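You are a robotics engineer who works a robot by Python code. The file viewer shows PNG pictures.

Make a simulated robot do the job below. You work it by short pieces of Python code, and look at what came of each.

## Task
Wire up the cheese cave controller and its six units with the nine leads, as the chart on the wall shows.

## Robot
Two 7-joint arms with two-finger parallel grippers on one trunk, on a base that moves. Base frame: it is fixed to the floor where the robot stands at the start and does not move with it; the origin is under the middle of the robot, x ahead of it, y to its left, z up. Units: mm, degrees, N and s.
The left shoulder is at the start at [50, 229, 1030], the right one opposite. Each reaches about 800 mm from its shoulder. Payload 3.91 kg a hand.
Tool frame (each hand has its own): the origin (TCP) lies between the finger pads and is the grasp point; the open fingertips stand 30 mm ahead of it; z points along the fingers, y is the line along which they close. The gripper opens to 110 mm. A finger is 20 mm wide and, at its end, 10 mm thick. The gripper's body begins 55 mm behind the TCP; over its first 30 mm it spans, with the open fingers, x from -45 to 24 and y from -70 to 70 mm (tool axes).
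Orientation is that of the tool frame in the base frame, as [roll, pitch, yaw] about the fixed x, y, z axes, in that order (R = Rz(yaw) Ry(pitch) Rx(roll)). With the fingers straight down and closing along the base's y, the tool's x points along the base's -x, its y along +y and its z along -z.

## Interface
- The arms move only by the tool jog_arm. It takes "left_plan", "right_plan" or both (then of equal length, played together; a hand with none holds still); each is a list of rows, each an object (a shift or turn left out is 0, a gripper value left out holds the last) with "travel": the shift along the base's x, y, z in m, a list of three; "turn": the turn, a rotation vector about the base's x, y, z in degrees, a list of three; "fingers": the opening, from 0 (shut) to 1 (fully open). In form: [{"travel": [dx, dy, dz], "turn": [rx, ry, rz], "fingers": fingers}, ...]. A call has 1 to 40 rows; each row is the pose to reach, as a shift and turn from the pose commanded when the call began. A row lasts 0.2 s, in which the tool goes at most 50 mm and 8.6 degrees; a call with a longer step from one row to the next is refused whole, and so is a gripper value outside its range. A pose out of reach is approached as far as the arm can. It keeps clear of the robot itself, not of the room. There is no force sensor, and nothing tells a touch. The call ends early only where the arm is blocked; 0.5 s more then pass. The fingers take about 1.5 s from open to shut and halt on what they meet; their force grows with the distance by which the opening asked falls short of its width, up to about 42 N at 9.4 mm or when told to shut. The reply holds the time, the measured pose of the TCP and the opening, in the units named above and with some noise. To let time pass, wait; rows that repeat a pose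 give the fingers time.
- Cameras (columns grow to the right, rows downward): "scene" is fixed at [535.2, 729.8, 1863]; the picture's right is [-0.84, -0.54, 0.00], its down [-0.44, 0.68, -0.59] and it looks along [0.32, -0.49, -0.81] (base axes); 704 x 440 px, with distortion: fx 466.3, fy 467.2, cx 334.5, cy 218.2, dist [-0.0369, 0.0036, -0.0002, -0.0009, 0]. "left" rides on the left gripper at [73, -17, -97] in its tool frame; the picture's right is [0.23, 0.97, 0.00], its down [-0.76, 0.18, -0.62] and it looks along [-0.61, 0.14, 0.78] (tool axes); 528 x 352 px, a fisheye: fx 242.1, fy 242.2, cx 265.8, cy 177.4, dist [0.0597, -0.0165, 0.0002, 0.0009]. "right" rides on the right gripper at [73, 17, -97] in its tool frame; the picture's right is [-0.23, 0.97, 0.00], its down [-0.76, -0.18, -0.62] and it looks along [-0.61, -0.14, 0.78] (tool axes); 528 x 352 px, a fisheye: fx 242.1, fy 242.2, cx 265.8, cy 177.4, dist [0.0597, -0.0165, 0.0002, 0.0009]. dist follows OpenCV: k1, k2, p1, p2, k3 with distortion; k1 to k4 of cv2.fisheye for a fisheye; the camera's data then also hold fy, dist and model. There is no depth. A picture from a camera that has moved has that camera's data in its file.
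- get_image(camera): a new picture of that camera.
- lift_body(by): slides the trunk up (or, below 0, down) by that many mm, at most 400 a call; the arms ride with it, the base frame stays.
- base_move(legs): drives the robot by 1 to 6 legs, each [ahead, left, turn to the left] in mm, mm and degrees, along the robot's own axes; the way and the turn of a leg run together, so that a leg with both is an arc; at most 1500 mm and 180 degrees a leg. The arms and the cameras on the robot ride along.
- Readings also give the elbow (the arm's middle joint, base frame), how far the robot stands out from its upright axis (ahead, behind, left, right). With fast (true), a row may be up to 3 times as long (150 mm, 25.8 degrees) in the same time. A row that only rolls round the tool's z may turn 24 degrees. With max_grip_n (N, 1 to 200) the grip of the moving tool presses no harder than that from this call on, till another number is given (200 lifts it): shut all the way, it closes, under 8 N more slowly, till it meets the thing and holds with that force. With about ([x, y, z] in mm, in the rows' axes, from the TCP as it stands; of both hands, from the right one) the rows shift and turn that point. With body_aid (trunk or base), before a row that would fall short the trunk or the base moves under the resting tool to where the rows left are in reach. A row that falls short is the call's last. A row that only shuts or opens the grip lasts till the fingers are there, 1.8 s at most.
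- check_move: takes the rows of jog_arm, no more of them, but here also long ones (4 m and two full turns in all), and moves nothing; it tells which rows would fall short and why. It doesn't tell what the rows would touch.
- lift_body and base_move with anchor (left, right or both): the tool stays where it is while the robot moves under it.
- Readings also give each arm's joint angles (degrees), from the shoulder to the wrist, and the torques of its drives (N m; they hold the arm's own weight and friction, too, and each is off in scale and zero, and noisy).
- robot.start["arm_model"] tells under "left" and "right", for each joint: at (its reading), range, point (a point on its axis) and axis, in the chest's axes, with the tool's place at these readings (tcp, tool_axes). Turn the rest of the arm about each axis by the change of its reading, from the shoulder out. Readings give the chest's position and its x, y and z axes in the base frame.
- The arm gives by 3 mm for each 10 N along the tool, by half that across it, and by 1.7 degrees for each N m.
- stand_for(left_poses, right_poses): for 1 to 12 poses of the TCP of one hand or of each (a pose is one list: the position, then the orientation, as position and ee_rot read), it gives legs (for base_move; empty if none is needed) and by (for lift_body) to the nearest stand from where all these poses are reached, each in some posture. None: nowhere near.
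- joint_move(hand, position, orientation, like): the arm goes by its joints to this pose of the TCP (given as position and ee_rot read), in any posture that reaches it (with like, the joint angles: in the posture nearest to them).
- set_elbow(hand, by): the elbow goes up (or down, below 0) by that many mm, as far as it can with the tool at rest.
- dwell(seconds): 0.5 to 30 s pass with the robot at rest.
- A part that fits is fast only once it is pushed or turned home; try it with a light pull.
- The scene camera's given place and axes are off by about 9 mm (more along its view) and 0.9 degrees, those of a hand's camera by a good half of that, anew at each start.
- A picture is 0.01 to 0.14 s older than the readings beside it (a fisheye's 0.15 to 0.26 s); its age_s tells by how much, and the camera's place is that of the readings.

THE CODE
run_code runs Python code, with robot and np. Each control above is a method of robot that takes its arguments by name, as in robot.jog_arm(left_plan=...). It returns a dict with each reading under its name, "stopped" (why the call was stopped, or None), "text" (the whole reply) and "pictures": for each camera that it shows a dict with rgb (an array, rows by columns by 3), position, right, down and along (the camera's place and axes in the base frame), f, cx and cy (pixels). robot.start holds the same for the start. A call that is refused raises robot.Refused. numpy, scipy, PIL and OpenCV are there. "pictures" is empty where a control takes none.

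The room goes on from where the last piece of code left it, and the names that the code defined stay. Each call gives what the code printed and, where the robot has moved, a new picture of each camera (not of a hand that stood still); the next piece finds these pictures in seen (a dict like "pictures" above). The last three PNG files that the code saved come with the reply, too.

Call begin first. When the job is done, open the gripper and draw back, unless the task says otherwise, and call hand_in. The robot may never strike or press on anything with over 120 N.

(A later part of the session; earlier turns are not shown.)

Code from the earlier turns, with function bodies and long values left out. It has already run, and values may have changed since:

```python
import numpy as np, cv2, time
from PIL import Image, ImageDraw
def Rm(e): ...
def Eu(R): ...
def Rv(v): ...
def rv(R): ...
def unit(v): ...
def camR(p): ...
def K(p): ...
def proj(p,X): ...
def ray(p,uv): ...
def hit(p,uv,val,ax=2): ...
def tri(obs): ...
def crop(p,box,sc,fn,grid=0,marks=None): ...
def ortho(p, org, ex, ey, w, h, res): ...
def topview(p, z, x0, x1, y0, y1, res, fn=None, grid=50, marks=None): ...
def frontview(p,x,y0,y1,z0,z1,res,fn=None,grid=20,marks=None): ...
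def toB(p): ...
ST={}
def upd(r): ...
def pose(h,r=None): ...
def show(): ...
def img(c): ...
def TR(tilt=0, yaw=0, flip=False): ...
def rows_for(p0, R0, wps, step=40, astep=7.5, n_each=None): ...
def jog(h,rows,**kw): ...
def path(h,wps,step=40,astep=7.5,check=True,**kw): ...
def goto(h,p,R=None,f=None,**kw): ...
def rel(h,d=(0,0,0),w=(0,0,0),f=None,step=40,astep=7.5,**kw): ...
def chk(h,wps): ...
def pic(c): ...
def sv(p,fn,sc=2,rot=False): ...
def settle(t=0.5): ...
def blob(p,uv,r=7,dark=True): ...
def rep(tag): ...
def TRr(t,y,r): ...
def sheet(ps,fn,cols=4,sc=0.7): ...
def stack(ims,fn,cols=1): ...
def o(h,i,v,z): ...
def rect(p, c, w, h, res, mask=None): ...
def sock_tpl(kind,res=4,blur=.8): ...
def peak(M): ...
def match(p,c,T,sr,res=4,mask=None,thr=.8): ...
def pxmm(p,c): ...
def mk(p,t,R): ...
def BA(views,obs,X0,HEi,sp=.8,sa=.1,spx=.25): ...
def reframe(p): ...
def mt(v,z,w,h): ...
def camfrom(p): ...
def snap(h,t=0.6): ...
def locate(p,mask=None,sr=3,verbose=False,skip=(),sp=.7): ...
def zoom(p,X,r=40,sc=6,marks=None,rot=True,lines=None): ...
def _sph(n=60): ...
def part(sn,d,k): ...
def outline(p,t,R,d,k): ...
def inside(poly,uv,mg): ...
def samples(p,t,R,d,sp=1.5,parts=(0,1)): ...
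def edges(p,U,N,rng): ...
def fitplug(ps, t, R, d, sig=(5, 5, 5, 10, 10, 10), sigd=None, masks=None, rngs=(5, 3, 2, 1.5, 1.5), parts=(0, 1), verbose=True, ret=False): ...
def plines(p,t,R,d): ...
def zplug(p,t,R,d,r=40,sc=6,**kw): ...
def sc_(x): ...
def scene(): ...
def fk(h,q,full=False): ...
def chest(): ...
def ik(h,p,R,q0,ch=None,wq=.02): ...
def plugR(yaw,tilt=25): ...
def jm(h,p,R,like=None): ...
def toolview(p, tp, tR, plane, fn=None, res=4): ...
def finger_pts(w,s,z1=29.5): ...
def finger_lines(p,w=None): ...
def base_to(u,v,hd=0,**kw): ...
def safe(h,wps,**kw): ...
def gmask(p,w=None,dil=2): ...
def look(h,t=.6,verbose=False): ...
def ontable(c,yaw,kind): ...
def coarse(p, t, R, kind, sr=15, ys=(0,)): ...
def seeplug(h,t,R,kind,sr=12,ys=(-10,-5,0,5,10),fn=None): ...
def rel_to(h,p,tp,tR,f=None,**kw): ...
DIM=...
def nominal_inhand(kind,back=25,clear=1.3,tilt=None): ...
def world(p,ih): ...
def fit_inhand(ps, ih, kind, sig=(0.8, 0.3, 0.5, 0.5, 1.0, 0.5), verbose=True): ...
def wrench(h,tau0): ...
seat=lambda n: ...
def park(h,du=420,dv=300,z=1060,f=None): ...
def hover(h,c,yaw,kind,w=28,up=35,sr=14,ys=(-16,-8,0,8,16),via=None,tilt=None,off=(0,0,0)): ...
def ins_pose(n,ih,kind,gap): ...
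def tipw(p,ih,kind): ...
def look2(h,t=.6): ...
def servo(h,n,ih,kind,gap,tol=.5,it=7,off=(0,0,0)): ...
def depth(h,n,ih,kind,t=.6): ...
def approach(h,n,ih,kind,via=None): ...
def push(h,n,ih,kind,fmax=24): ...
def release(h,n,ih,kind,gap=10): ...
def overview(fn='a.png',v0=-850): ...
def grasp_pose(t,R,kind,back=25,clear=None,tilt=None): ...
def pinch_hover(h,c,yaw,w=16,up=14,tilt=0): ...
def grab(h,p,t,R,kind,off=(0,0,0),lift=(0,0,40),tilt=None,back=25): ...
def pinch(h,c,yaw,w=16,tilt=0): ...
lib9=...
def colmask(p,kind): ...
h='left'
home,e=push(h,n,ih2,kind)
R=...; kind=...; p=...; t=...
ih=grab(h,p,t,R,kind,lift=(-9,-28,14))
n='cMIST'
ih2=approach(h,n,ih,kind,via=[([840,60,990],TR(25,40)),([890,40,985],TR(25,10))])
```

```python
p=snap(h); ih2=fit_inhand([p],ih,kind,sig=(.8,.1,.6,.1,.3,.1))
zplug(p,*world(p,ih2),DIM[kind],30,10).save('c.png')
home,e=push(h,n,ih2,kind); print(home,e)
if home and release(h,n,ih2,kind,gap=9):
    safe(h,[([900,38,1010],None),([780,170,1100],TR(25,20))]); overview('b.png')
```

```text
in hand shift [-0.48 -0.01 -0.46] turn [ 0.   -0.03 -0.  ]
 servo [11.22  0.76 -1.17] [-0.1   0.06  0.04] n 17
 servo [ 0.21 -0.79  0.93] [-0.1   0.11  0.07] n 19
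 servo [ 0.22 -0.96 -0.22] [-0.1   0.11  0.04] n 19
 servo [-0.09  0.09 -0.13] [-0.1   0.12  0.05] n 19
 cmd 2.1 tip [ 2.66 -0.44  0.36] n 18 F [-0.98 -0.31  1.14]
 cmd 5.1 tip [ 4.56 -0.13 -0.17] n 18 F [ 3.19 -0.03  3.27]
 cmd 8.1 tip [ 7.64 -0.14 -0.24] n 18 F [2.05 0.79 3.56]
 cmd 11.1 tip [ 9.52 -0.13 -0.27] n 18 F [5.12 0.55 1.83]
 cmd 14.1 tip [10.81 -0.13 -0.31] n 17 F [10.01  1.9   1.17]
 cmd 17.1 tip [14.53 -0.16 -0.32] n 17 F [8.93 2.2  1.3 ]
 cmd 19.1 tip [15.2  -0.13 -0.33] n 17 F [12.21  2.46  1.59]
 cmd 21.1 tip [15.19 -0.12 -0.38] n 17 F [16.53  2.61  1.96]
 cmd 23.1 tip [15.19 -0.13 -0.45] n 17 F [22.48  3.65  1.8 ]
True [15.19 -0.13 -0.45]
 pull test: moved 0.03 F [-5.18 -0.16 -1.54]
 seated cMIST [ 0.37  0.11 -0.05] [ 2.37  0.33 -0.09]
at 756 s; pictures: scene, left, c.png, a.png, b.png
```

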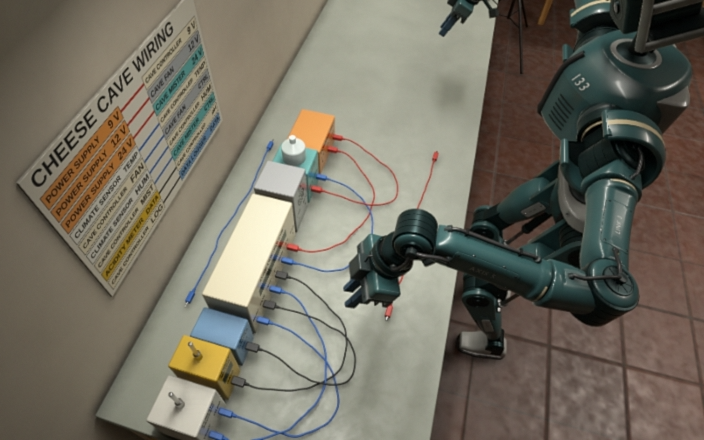

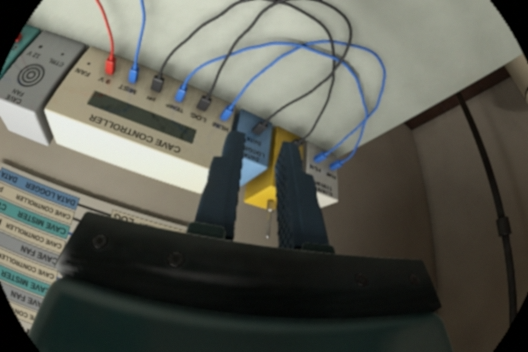

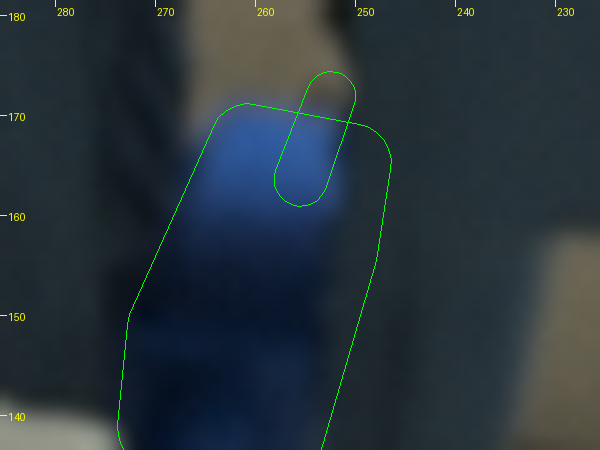

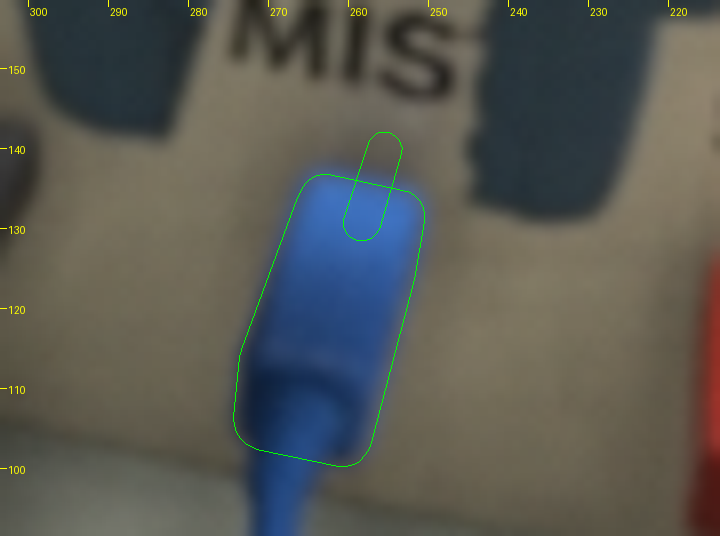

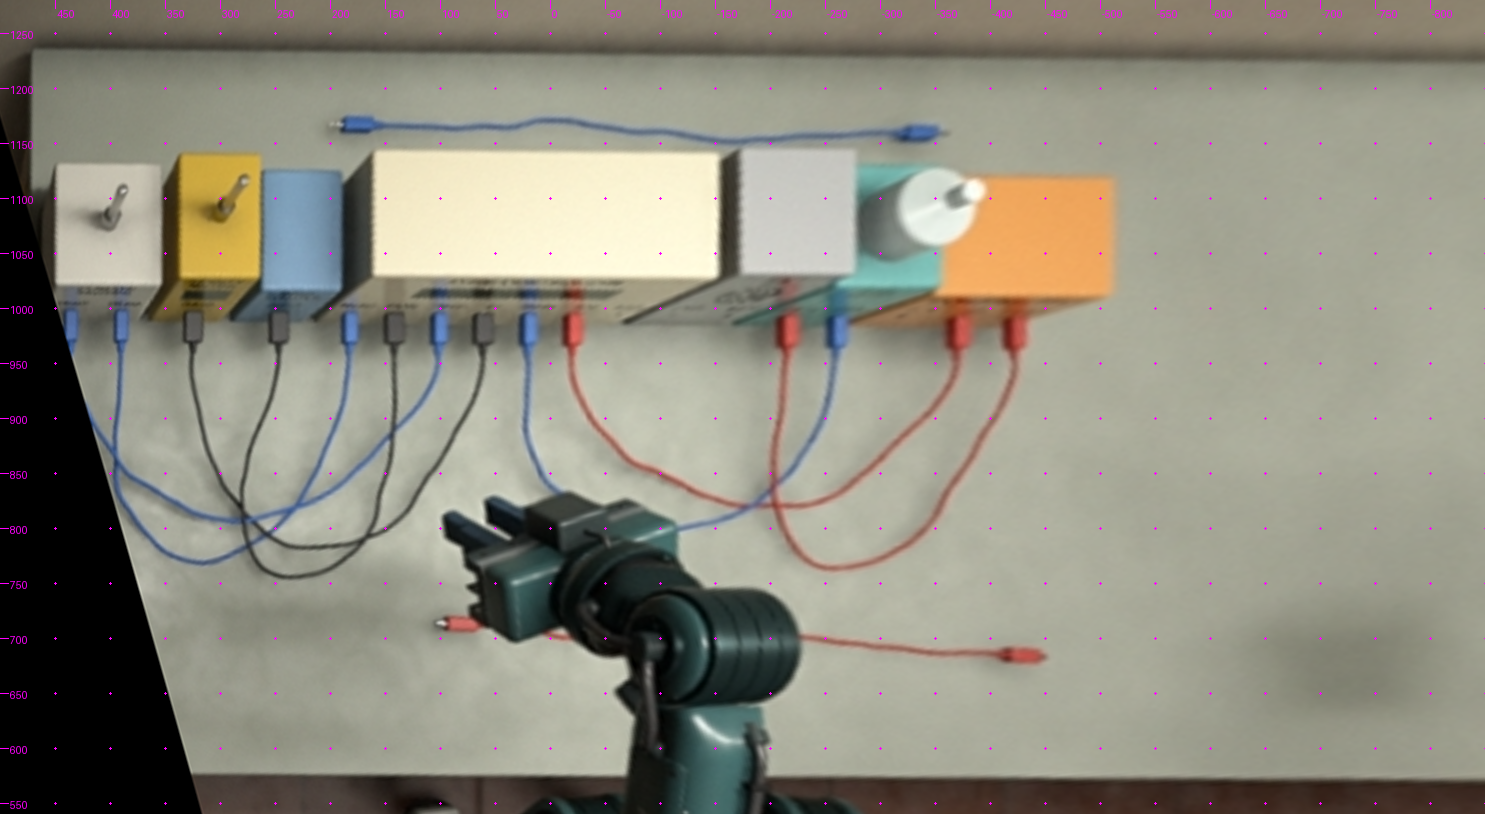

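```python
kind='b'
lib9=lib9.replace("sig=(.15,.1,.15,.1,.3,.1))","sig=(.4,.1,.35,.1,.3,.1))"); exec(lib9)
p,t,R=hover(h,[713,80],88,kind,w=30,ys=(-10,-5,0,5,10))
ih=grab(h,p,t,R,kind,lift=(0,-5,40))
n='f12V'
ih2=approach(h,n,ih,kind,via=[([780,-30,1020],TR(25,55)),([880,-125,1005],TR(25,15))])
```

```text
plug [714.56  93.91 866.89] yaw 87.6 score 0.84 loc 0 tcp [716.68  67.4  927.64]
plug [713.74  95.73 866.89] yaw 87.4 score 0.8 loc 0 tcp [712.17  66.5  910.62]
plug [713.74  95.85 866.89] yaw 87.4 score 0.0 loc 0 tcp [712.64  67.03 899.48]
plug [714.09  94.2  866.89] yaw 87.8 score 0.0 loc 0 tcp [712.83  66.25 892.43]
residual [-0.43 -0.18  0.03] turn 0.4
opening 11.7
in hand shift [ 0.06 -0.12 -0.14] turn [-0.01  0.16  0.  ]
in hand shift [0.04 0.02 0.15] turn [ 0.   -0.   -0.01]
at 771 s; pictures: scene, left, a.png, b.png, c.png
```

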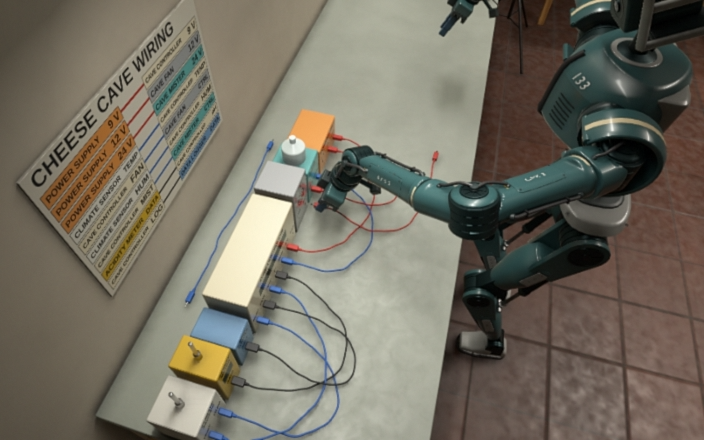

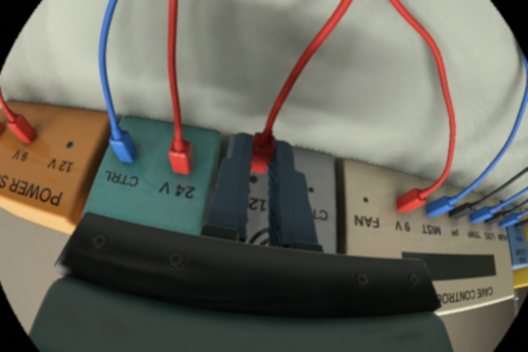

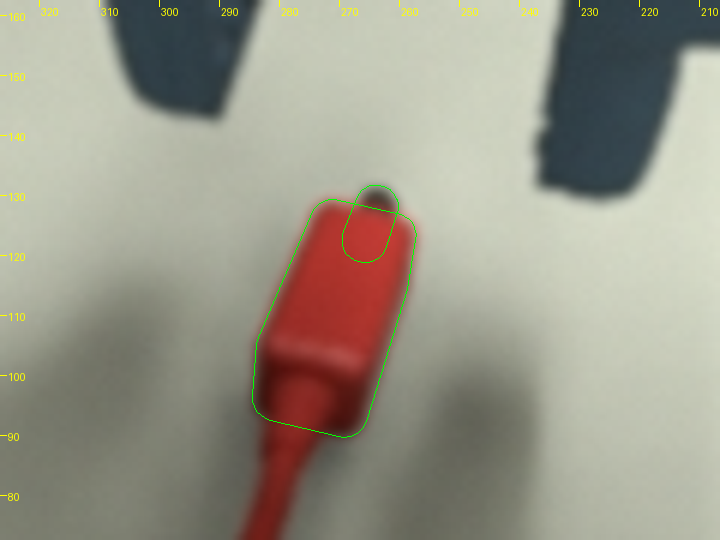

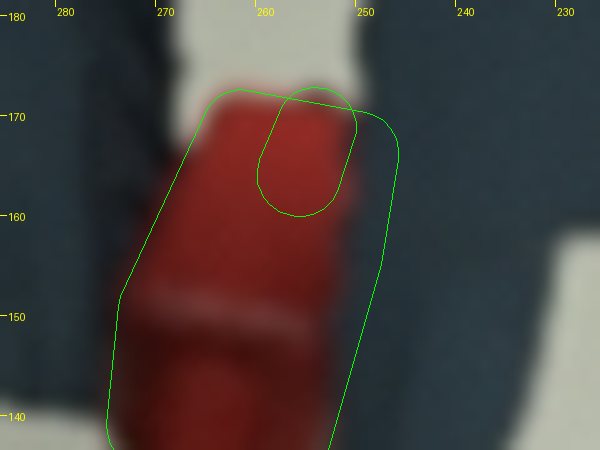

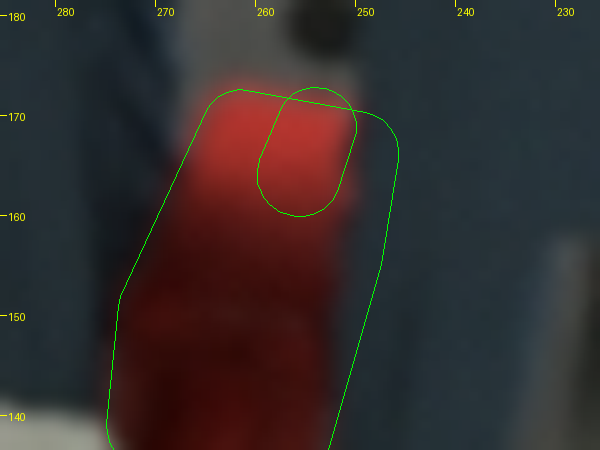

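```python
home,e=push(h,n,ih2,kind); print(home,e)
if home and release(h,n,ih2,kind):
    Image.open('a.png').save('d.png')
    p,t,R=hover(h,[686,-432],-92,kind,w=30,via=[([800,-280,1040],TR(25,-45))],ys=(-10,-5,0,5,10))
```

```text
servo [11.92  2.09 -1.08] [-0.28 -0.05 -0.26] n 16
 servo [ 0.14 -0.6   1.37] [-0.28 -0.14 -0.28] n 15
 servo [-0.25  0.17 -0.23] [-0.28 -0.12 -0.29] n 15
 cmd 2.3 tip [ 2.  -0.   0.3] n 17 F [ 2.91 -0.84 -0.47]
 cmd 5.3 tip [3.79 0.06 0.3 ] n 17 F [ 7.54  1.62 -1.03]
 cmd 8.3 tip [4.9  0.04 0.28] n 17 F [ 9.99  2.13 -1.87]
 cmd 11.3 tip [9.31 0.05 0.26] n 16 F [ 7.51  0.7  -0.51]
 cmd 13.3 tip [9.36 0.08 0.22] n 14 F [13.41  0.67 -1.4 ]
 cmd 15.3 tip [9.42 0.08 0.21] n 14 F [18.61 -0.46 -3.25]
 cmd 17.3 tip [9.37 0.08 0.16] n 14 F [26.1   1.11 -4.4 ]
True [9.37 0.08 0.16]
 pull test: moved -0.04 F [-9.15  0.43  1.46]
 seated f12V [ 0.38  0.1  -0.04] [1.87 0.09 0.26]
plug [ 686.51 -445.39  866.89] yaw -92.0 score 0.79 loc 0 tcp [ 684.5  -417.34  930.15]
at 794 s; pictures: scene, left, d.png, a.png
```

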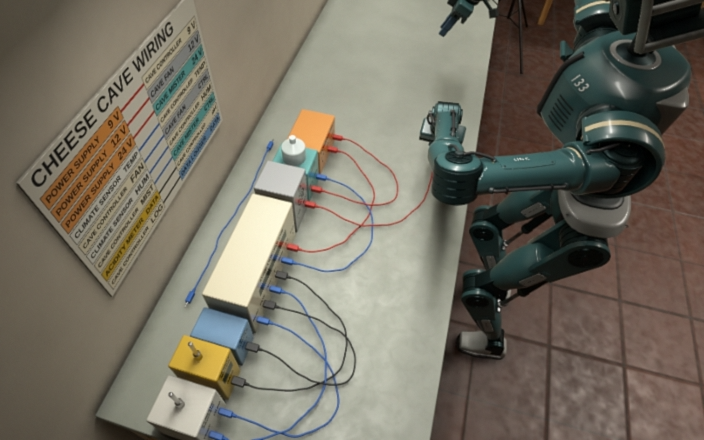

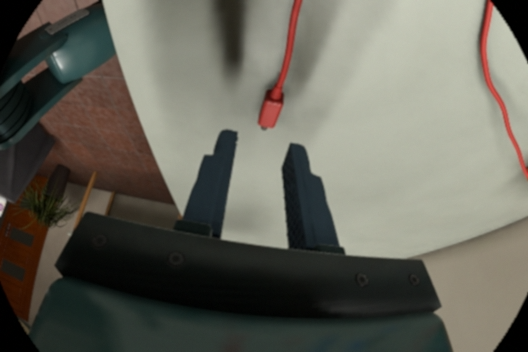

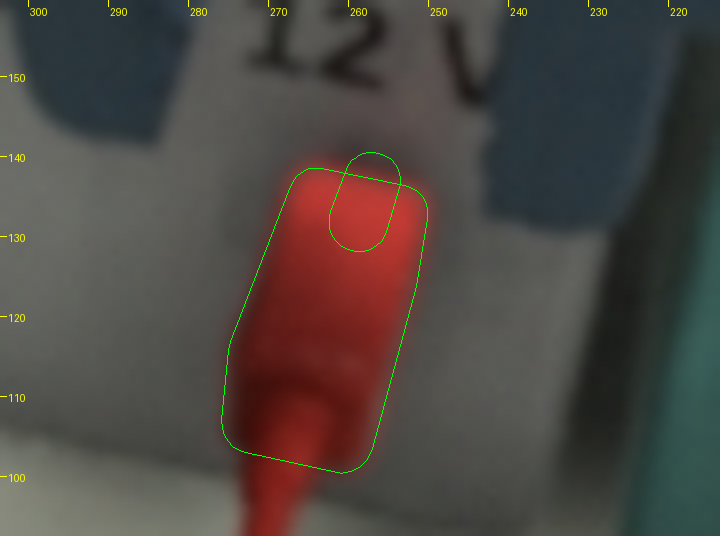

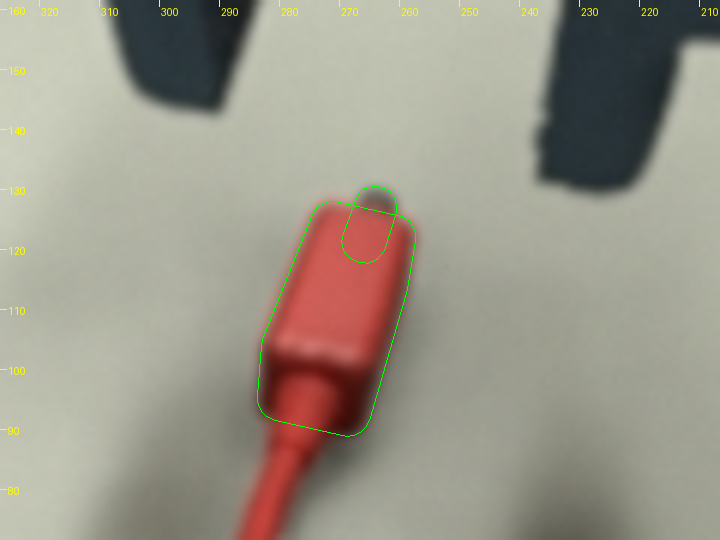

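```python
ih=grab(h,p,t,R,kind,lift=(0,5,40))
n='p12V'
ih2=approach(h,n,ih,kind,via=[([770,-370,1000],TR(25,-55)),([875,-300,995],TR(25,-12))])
```

```text
plug [ 686.83 -446.93  866.89] yaw -91.9 score 0.79 loc 0 tcp [ 688.78 -419.63  907.8 ]
plug [ 687.48 -445.12  866.89] yaw -91.3 score 0.0 loc 0 tcp [ 688.15 -417.89  898.3 ]
plug [ 685.66 -446.18  866.89] yaw -91.5 score 0.0 loc 0 tcp [ 686.84 -416.14  894.01]
plug [ 685.97 -446.79  866.89] yaw -91.4 score 0.0 loc 0 tcp [ 687.58 -418.28  892.21]
residual [ 0.14 -0.93  0.26] turn 0.6
opening 11.8
in hand shift [0.03 0.04 0.01] turn [-0.    0.06 -0.02]
in hand shift [-0.    0.06  0.21] turn [-0.    0.02 -0.01]
at 807 s; pictures: scene, left, b.png, c.png
```

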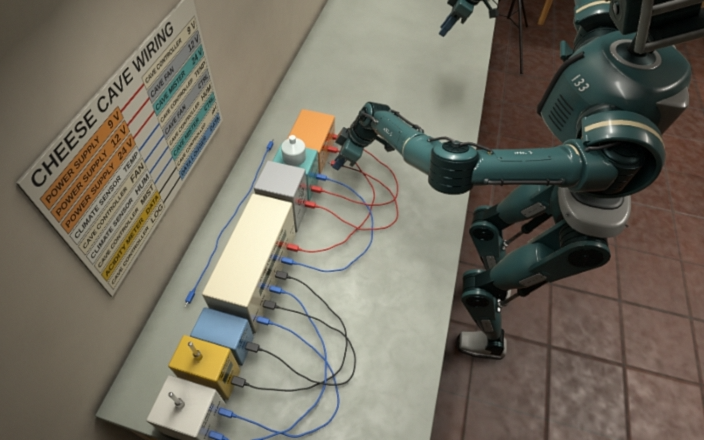

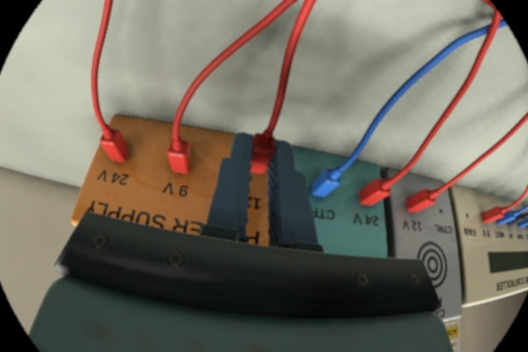

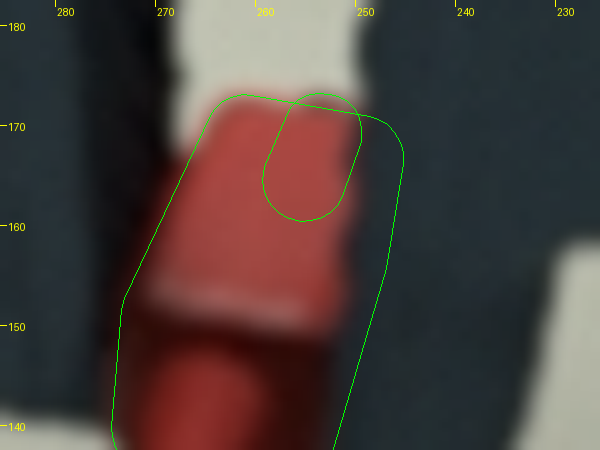

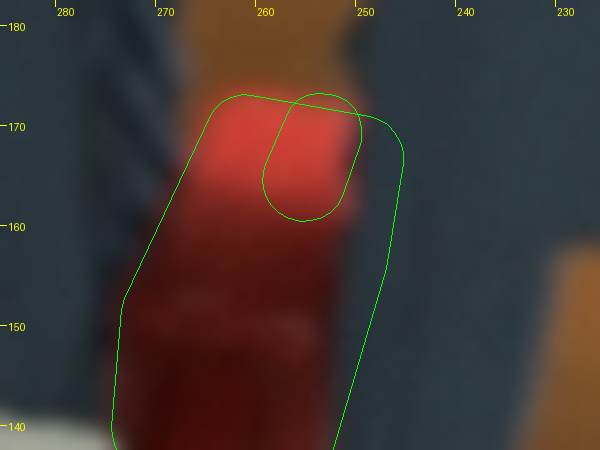

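```python
home,e=push(h,n,ih2,kind); print(home,e)
if home and release(h,n,ih2,kind):
    park(h,dv=280)
ql=np.array(ST['left_joint angles'])
for tilt in (0,25):
 for cz in (1150,1200):
  for hd in (-45,-60,-75,-90):
    s=''
    for cu,cv in ((300,-330),(320,-330),(340,-250),(330,-560),(350,-620)):
        C=Rv([0,0,hd]); tp=np.array([1162,-325,892])
        q,e,m=ik('left',tp,TR(tilt,-90),ql,(np.array([cu,cv,cz]),C))
        s+='  (%d,%d):%4s'%(cu,cv,'%d'%m if e<1 else '-%d'%e)
    print(tilt,cz,hd,s)
```

```text
servo [12.25 -2.2  -1.89] [-0.02  0.12  0.24] n 4
 servo [0.68 0.41 0.65] [-0.06  0.14  0.21] n 6
 servo [-0.36 -0.07 -0.35] [-0.07  0.14  0.18] n 6
 cmd 2.4 tip [1.61 0.1  0.16] n 6 F [ 2.66  0.99 -0.46]
 cmd 5.4 tip [3.78 0.07 0.15] n 8 F [ 5.57 -0.03 -1.05]
 cmd 8.4 tip [4.96 0.01 0.15] n 8 F [11.41 -0.29 -0.16]
 cmd 11.4 tip [ 8.34 -0.    0.15] n 9 F [ 9.71 -0.69 -0.52]
 cmd 13.4 tip [ 9.56 -0.06  0.1 ] n 8 F [11.07 -0.48  0.28]
 cmd 15.4 tip [ 9.62 -0.09  0.08] n 8 F [14.47  0.23  0.29]
 cmd 17.4 tip [ 9.59 -0.08  0.05] n 8 F [20.23 -3.05 -2.34]
True [ 9.59 -0.08  0.05]
 pull test: moved 0.05 F [-5.19 -0.36 -0.68]
 seated p12V [ 0.21  0.14 -0.04] [0.51 0.26 0.12]
0 1150 -45   (300,-330): -52  (320,-330): -37  (340,-250): -37  (330,-560): -27  (350,-620): -22
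0 1150 -60   (300,-330): -26  (320,-330): -11  (340,-250):  -6  (330,-560): -17  (350,-620): -17
0 1150 -75   (300,-330): -15  (320,-330):   7  (340,-250):  29  (330,-560): -23  (350,-620): -27
0 1150 -90   (300,-330): -21  (320,-330):  -6  (340,-250):  30  (330,-560): -45  (350,-620): -53
0 1200 -45   (300,-330): -58  (320,-330): -43  (340,-250): -43  (330,-560): -33  (350,-620): -28
0 1200 -60   (300,-330): -32  (320,-330): -17  (340,-250): -12  (330,-560): -23  (350,-620): -22
0 1200 -75   (300,-330): -21  (320,-330):  -6  (340,-250):  21  (330,-560): -29  (350,-620): -33
0 1200 -90   (300,-330): -27  (320,-330): -11  (340,-250):   0  (330,-560): -51  (350,-620): -59
25 1150 -45   (300,-330): -46  (320,-330): -31  (340,-250): -23  (330,-560): -43  (350,-620): -44
25 1150 -60   (300,-330): -25  (320,-330): -10  (340,-250):  16  (330,-560): -38  (350,-620): -45
25 1150 -75   (300,-330): -20  (320,-330):  -5  (340,-250):  23  (330,-560): -50  (350,-620): -59
25 1150 -90   (300,-330): -32  (320,-330): -17  (340,-250):  25  (330,-560): -76  (350,-620): -88
25 1200 -45   (300,-330): -53  (320,-330): -38  (340,-250): -30  (330,-560): -49  (350,-620): -50
25 1200 -60   (300,-330): -32  (320,-330): -17  (340,-250):  -4  (330,-560): -45  (350,-620): -50
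25 1200 -75   (300,-330): -32  (320,-330): -17  (340,-250):  18  (330,-560): -56  (350,-620): -65
25 1200 -90   (300,-330): -38  (320,-330): -23  (340,-250):  10  (330,-560): -82  (350,-620): -94
at 827 s; pictures: scene, left, a.png
```

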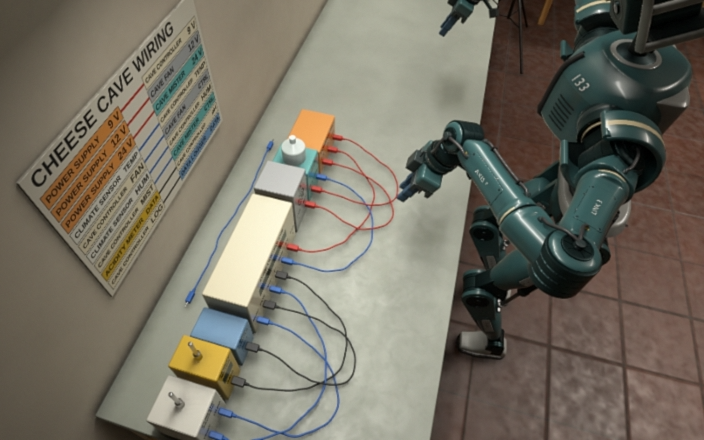

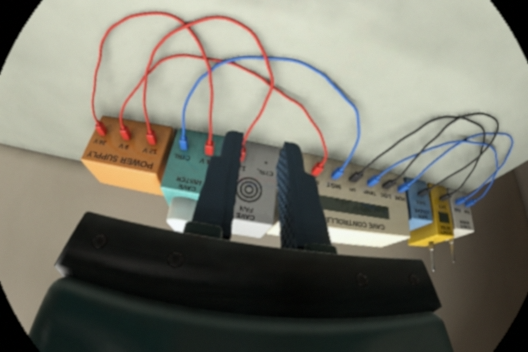

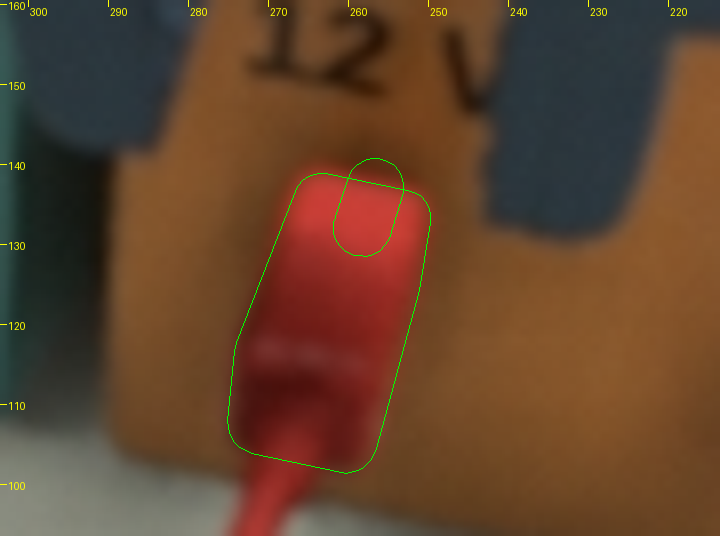

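```python
safe('left',[([720,-300,1040],TR(10,-70)),([680,-330,1000],TR(5,-160))])
a=snap('left'); c,C=chest(); print(c)
safe('left',[([680,-430,1000],TR(5,-165))]); b=snap('left')
stack([frontview(q,c[0],c[1]-350,c[1]+350,300,1000,1.1,grid=50) for q in(a,b)],'a.png',2)
safe('left',[([720,-300,1040],TR(10,-70)),([735,-130,1060],TR(25,0))])
```

```text
[ 315.69 -410.38 1198.9 ]
at 839 s; pictures: scene, left, a.png
```

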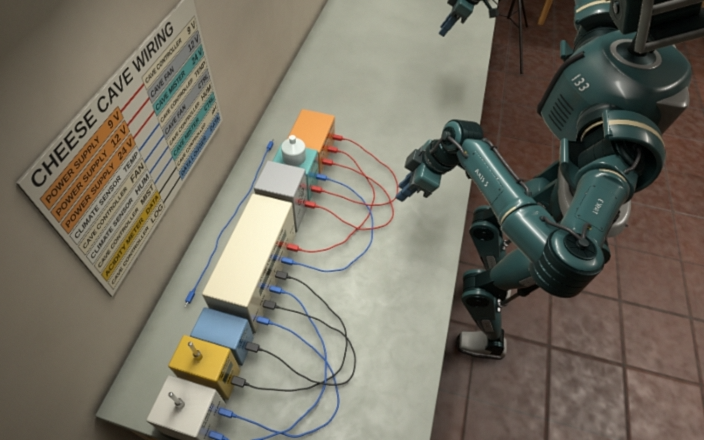

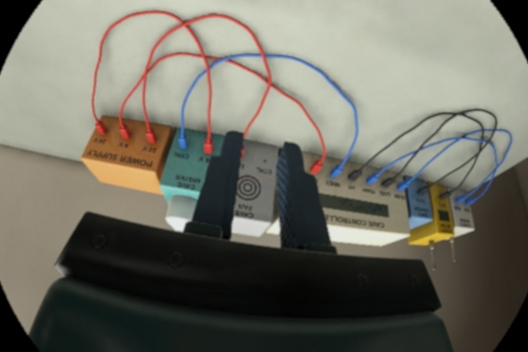

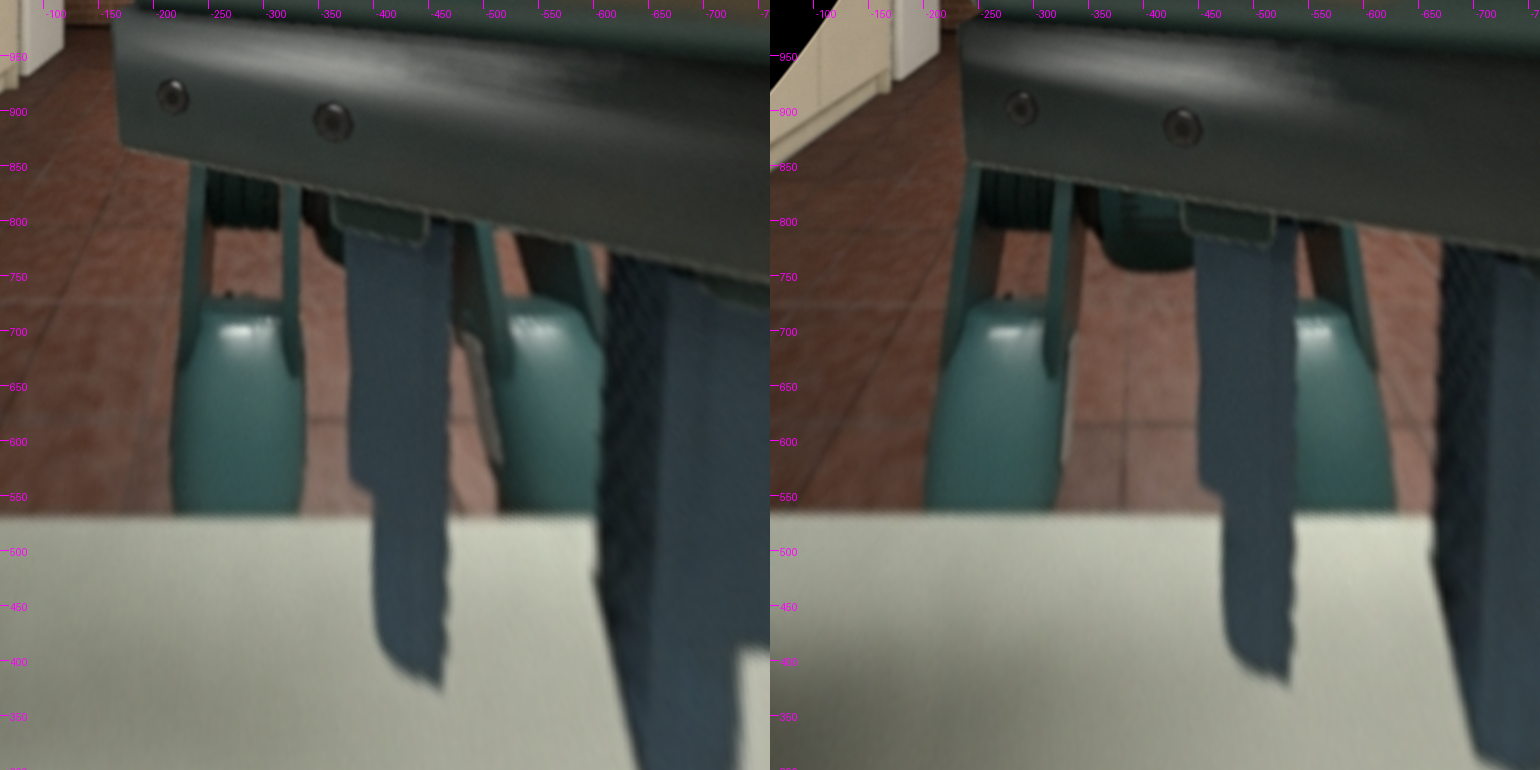

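```python
def base_xy(u,v):
    c,C=chest(); d=C.T@np.array([u-c[0],v-c[1],0]); upd(robot.base_move(legs=[[float(d[0]),float(d[1]),0.]])); print('chest',chest()[0],heading())
def heading(): C=chest()[1]; return float(np.degrees(np.arctan2(C[1,0],C[0,0])))
park('right',dv=280,z=1100); park('left',du=400,dv=260,z=1100)
base_to(310,90)
upd(robot.base_move(legs=[[0,0,78-heading()]])); base_xy(350,90)
upd(robot.lift_body(by=float(1165-chest()[0][2]))); show()
```

```text
chest [ 311.78   82.14 1196.8 ]
chest [ 349.48   89.29 1195.6 ] 79.07264582783404
left [ 171.11  532.39 1067.4 ] [-179.8    24.8  -101.03] open 22.8 q [124.3, 69.5, -111.4, 132.6, 84.1, -78.5, 62.9] elb [-122.95  342.61 1228.6 ]
right [ 701.56  449.44 1070.8 ] [-179.9    24.7  -101.03] open 26.5 q [94.4, 70.9, -78.5, 127.9, 80.0, -88.0, 56.6] elb [ 890.5   161.77 1181.6 ]
base [349.48  94.29] 79.27 chest [ 351.57   90.03 1166.8 ] out [441.0, 295.0, 578.0, 579.0] t 851.6
at 852 s; pictures: scene, right, left
```

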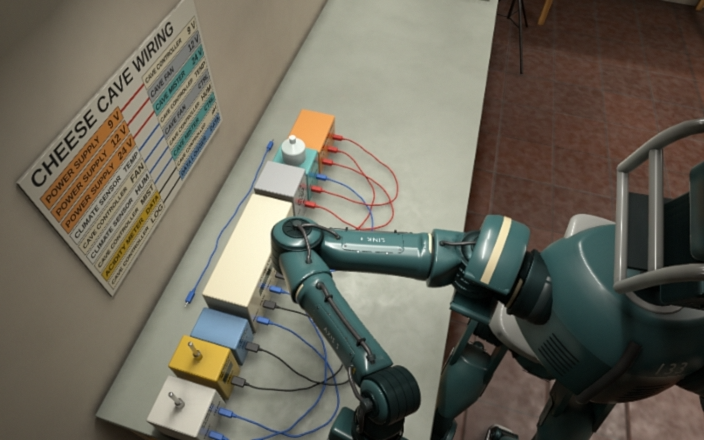

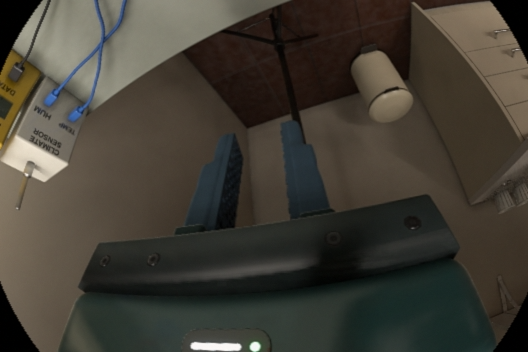

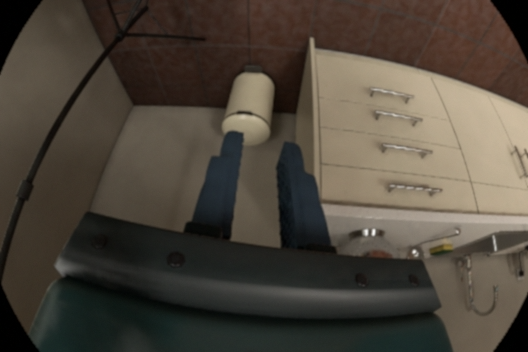

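```python
h='right';kind='j'
wps=[([850,230,1110],TR(25,88)),([1000,140,1100],TR(25,90)),([1130,130,1085],TR(25,90))]
print(chk(h,wps+[([1168,150,1050],TR(25,90)),([1168,150,892],TR(25,90))])['text'])
safe(h,wps,step=25); show(); p=snap(h); sv(p,'a.png',2,True); topview(p,861,1000,1300,130,480,3,'b.png',grid=20)
```

```text
every row is in reach
left [ 170.99  532.32 1067.3 ] [-179.8    24.8  -101.03] open 22.8 q [124.5, 69.5, -111.2, 132.5, 84.4, -78.7, 62.7] elb [-121.47  343.02 1228.4 ]
right [1129.16  127.61 1084.5 ] [179.6   25.   -90.23] open 26.5 q [98.5, 109.3, -71.7, 56.7, 95.7, -99.4, -61.0] elb [ 862.01  -40.94 1162.7 ]
base [349.48  94.29] 79.27 chest [ 350.89   90.54 1165.8 ] out [422.0, 295.0, 578.0, 826.0] t 857.0
at 858 s; pictures: scene, right, a.png, b.png
```

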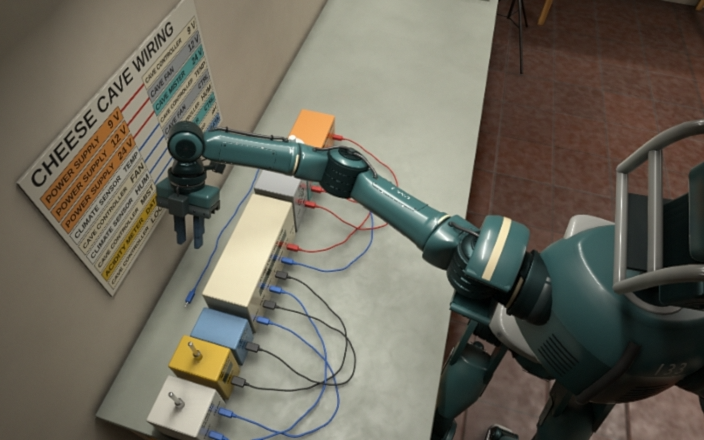

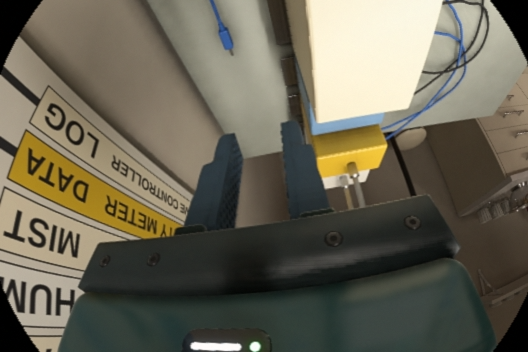

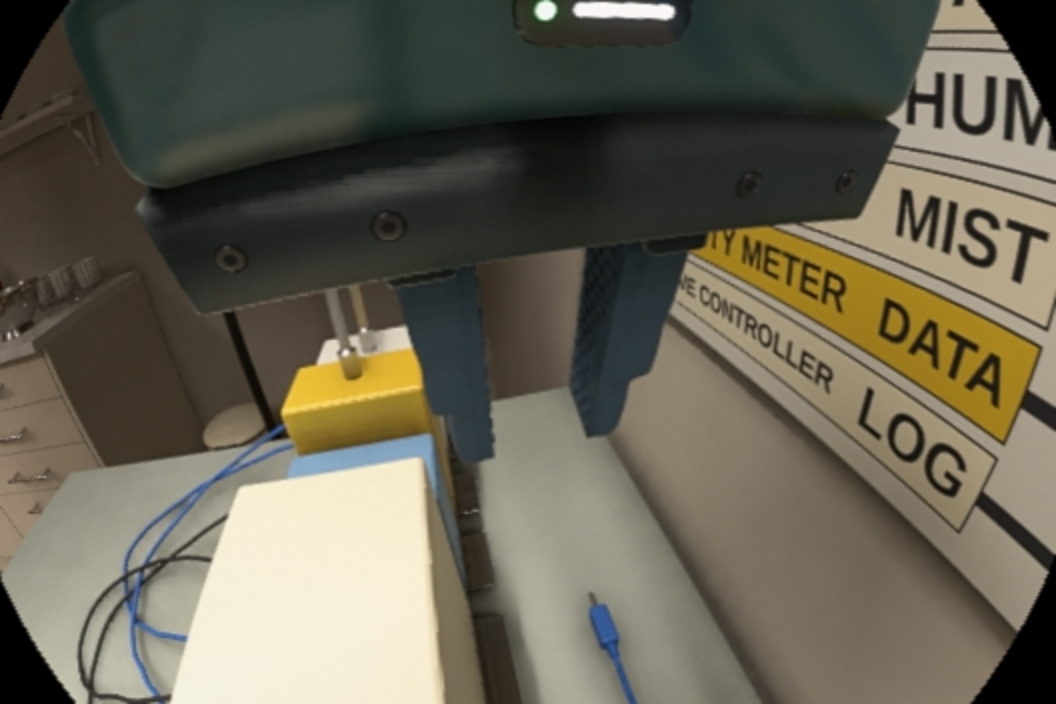

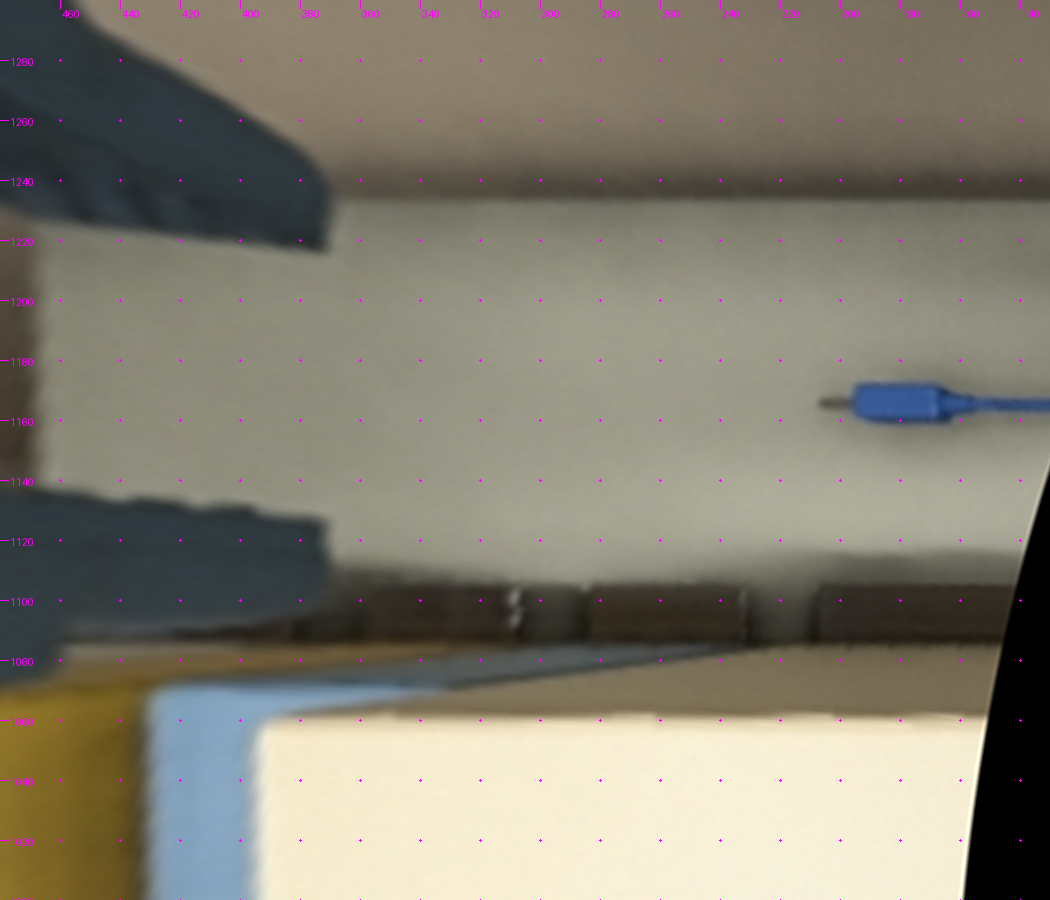

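```python
t,R=ontable([1165.5,176],90,kind); p,t,R=seeplug(h,t,R,kind,sr=8,ys=(-4,0,4))
def forearm(h):
    c,C=chest(); P_,R_,pts,axs=fk(h,ST[h+'_joint angles'],True); W=c+pts@C.T; e,w=W[3],W[5]
    return 'elbow',e,'wrist',w,'z at u=985,1085',[round(float(e[2]+(w[2]-e[2])*(u-e[0])/(w[0]-e[0]))) for u in(985,1085)]
for z in (1040,990,950):
    safe(h,[([1154,160,z],TR(25,90))],step=15); settle(); print(pose(h)[0],forearm(h))
p,t,R=seeplug(h,t,R,kind,sr=8,ys=(-4,0,4)); zplug(p,t,R,DIM[kind],60,6).save('a.png'); show()
```

```text
plug [1164.48  189.37  866.3 ] yaw 89.6 score 0.83 loc 0 tcp [1129.12  128.35 1084.6 ]
[1154.19  161.36 1039.7 ] ('elbow', array([ 874.37,  -17.  , 1159.11]), 'wrist', array([1153.92,   80.75, 1211.16]), 'z at u=985,1085', [1180, 1198])
[1154.4   161.71  991.3 ] ('elbow', array([ 872.14,  -22.06, 1153.23]), 'wrist', array([1154.02,   82.21, 1162.47]), 'z at u=985,1085', [1157, 1160])
[1155.08  158.7   947.7 ] ('elbow', array([ 872.08,  -17.64, 1144.42]), 'wrist', array([1155.55,   79.5 , 1119.46]), 'z at u=985,1085', [1134, 1126])
plug [1164.09  189.95  866.3 ] yaw 89.5 score 0.85 loc 0 tcp [1154.77  159.07  947.32]
left [ 171.11  532.39 1067.3 ] [-180.     24.7  -101.13] open 22.8 q [125.0, 69.4, -110.8, 132.2, 85.1, -79.2, 62.5] elb [-120.6   344.95 1225.7 ]
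right [1155.15  158.58  947.7 ] [179.6   25.   -89.73] open 26.5 q [101.4, 104.7, -104.8, 48.0, 114.2, -76.7, -71.4] elb [ 874.18  -21.68 1148.  ]
base [349.48  94.29] 79.27 chest [ 349.5    91.15 1161.3 ] out [422.0, 295.0, 577.0, 845.0] t 863.8
at 864 s; pictures: scene, right, a.png
```

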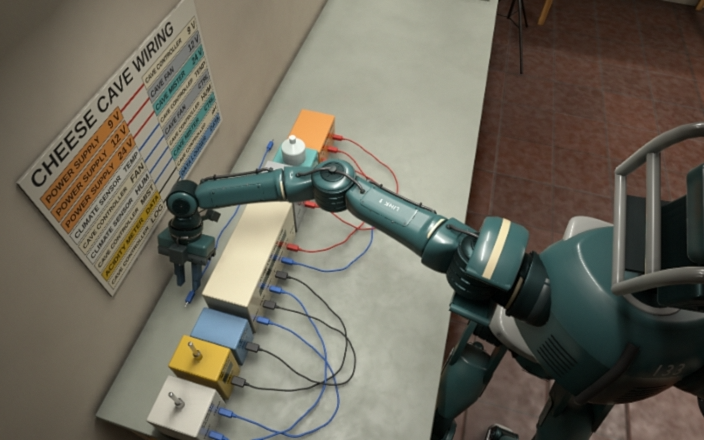

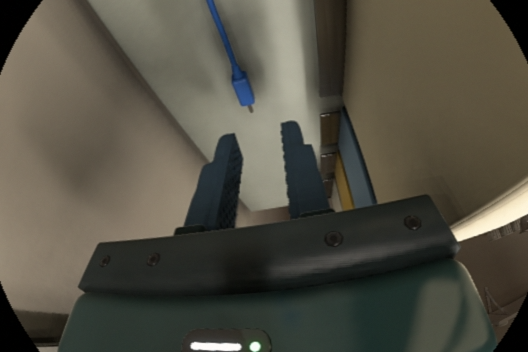

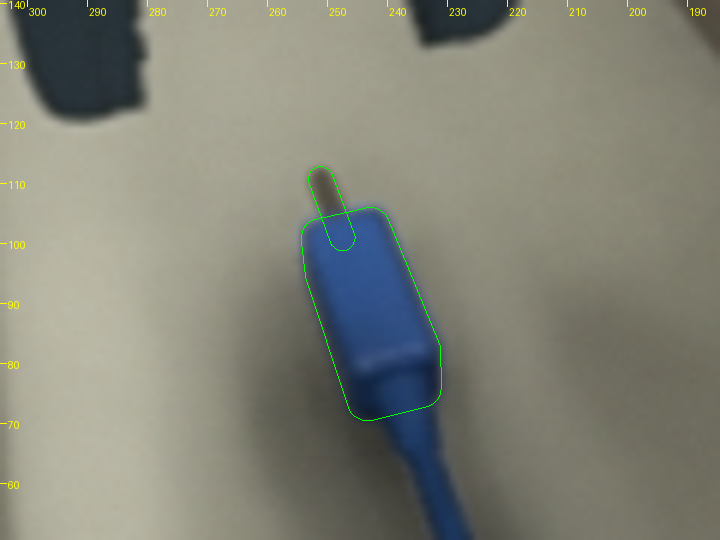

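```python
rel(h,f=32/110)
ih=grab(h,p,t,R,kind,off=(-3,0,0),lift=(-5,0,40)); print(forearm(h))
safe(h,[([1154,150,1075],TR(25,90))],step=15)
wps=[([1145,100,1200],TR(45,65)),([1140,20,1350],TR(75,35)),([1135,-40,1480],TR(100,10)),([1130,-50,1600],TR(112,0))]
print(chk(h,wps)['text'])
```

```text
plug [1163.85  191.03  866.3 ] yaw 89.5 score 0.84 loc 0 tcp [1160.21  162.68  907.98]
plug [1164.13  191.02  866.3 ] yaw 89.4 score 0.0 loc 0 tcp [1160.5   162.55  900.71]
plug [1164.64  191.1   866.3 ] yaw 89.6 score 0.0 loc 0 tcp [1161.6   163.06  893.16]
residual [-0.37  0.18 -0.7 ] turn 0.6
opening 10.5
in hand shift [ 0.17  0.28 -0.06] turn [ 0.    0.04 -0.07]
('elbow', array([ 874.31,  -11.85, 1144.29]), 'wrist', array([1156.62,   83.9 , 1104.96]), 'z at u=985,1085', [1129, 1115])
every row is in reach
at 874 s; pictures: scene, right, b.png
```

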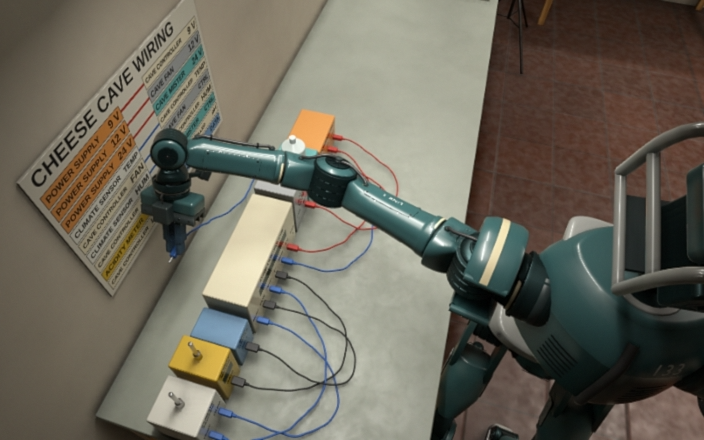

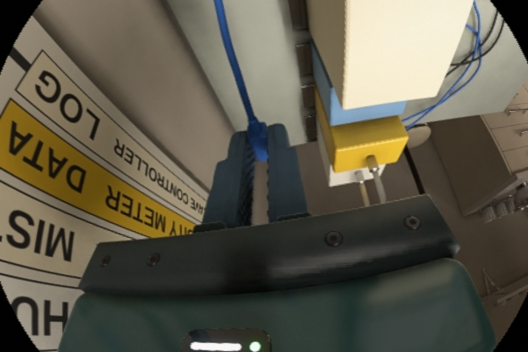

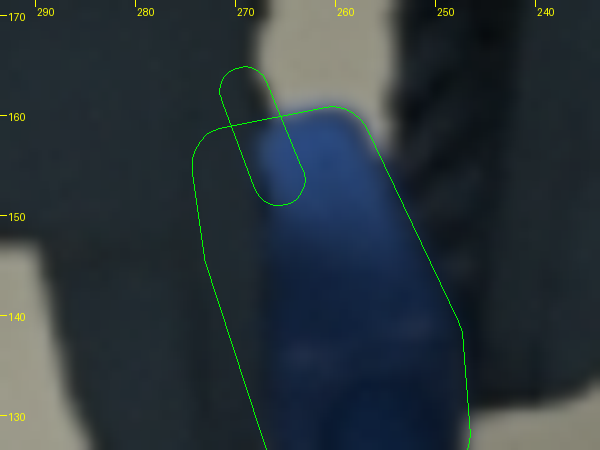

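```python
for w in wps:
    safe(h,[w],step=12,astep=3); print(pose(h)[0],forearm(h)[:2],ST[h+'_opening'])
settle(3); sc=scene(); sv(sc,'a.png',2); show()
```

```text
[1144.13  100.34 1196.  ] ('elbow', array([ 850.76,  -65.2 , 1151.26])) 10.5
[1141.24   18.48 1350.5 ] ('elbow', array([ 830.58,  -92.45, 1145.1 ])) 10.5
[1133.24  -38.35 1478.8 ] ('elbow', array([ 834.99,  -87.45, 1168.95])) 10.5
[1131.94  -50.67 1602.1 ] ('elbow', array([ 823.35,  -75.88, 1263.34])) 10.5
left [ 171.11  532.39 1067.3 ] [-180.     24.8  -101.03] open 22.8 q [125.5, 69.4, -111.8, 132.4, 84.8, -78.7, 62.6] elb [-122.78  343.19 1229.6 ]
right [1132.12  -50.41 1601.7 ] [-0.8  68.4  -0.63] open 10.5 q [58.4, 120.0, 5.4, 62.4, 40.0, -45.6, 10.1] elb [ 823.04  -76.78 1261.4 ]
base [349.48  94.29] 79.27 chest [ 349.59   89.67 1164.2 ] out [422.0, 295.0, 577.0, 827.0] t 889.0
at 889 s; pictures: scene, right, a.png
```

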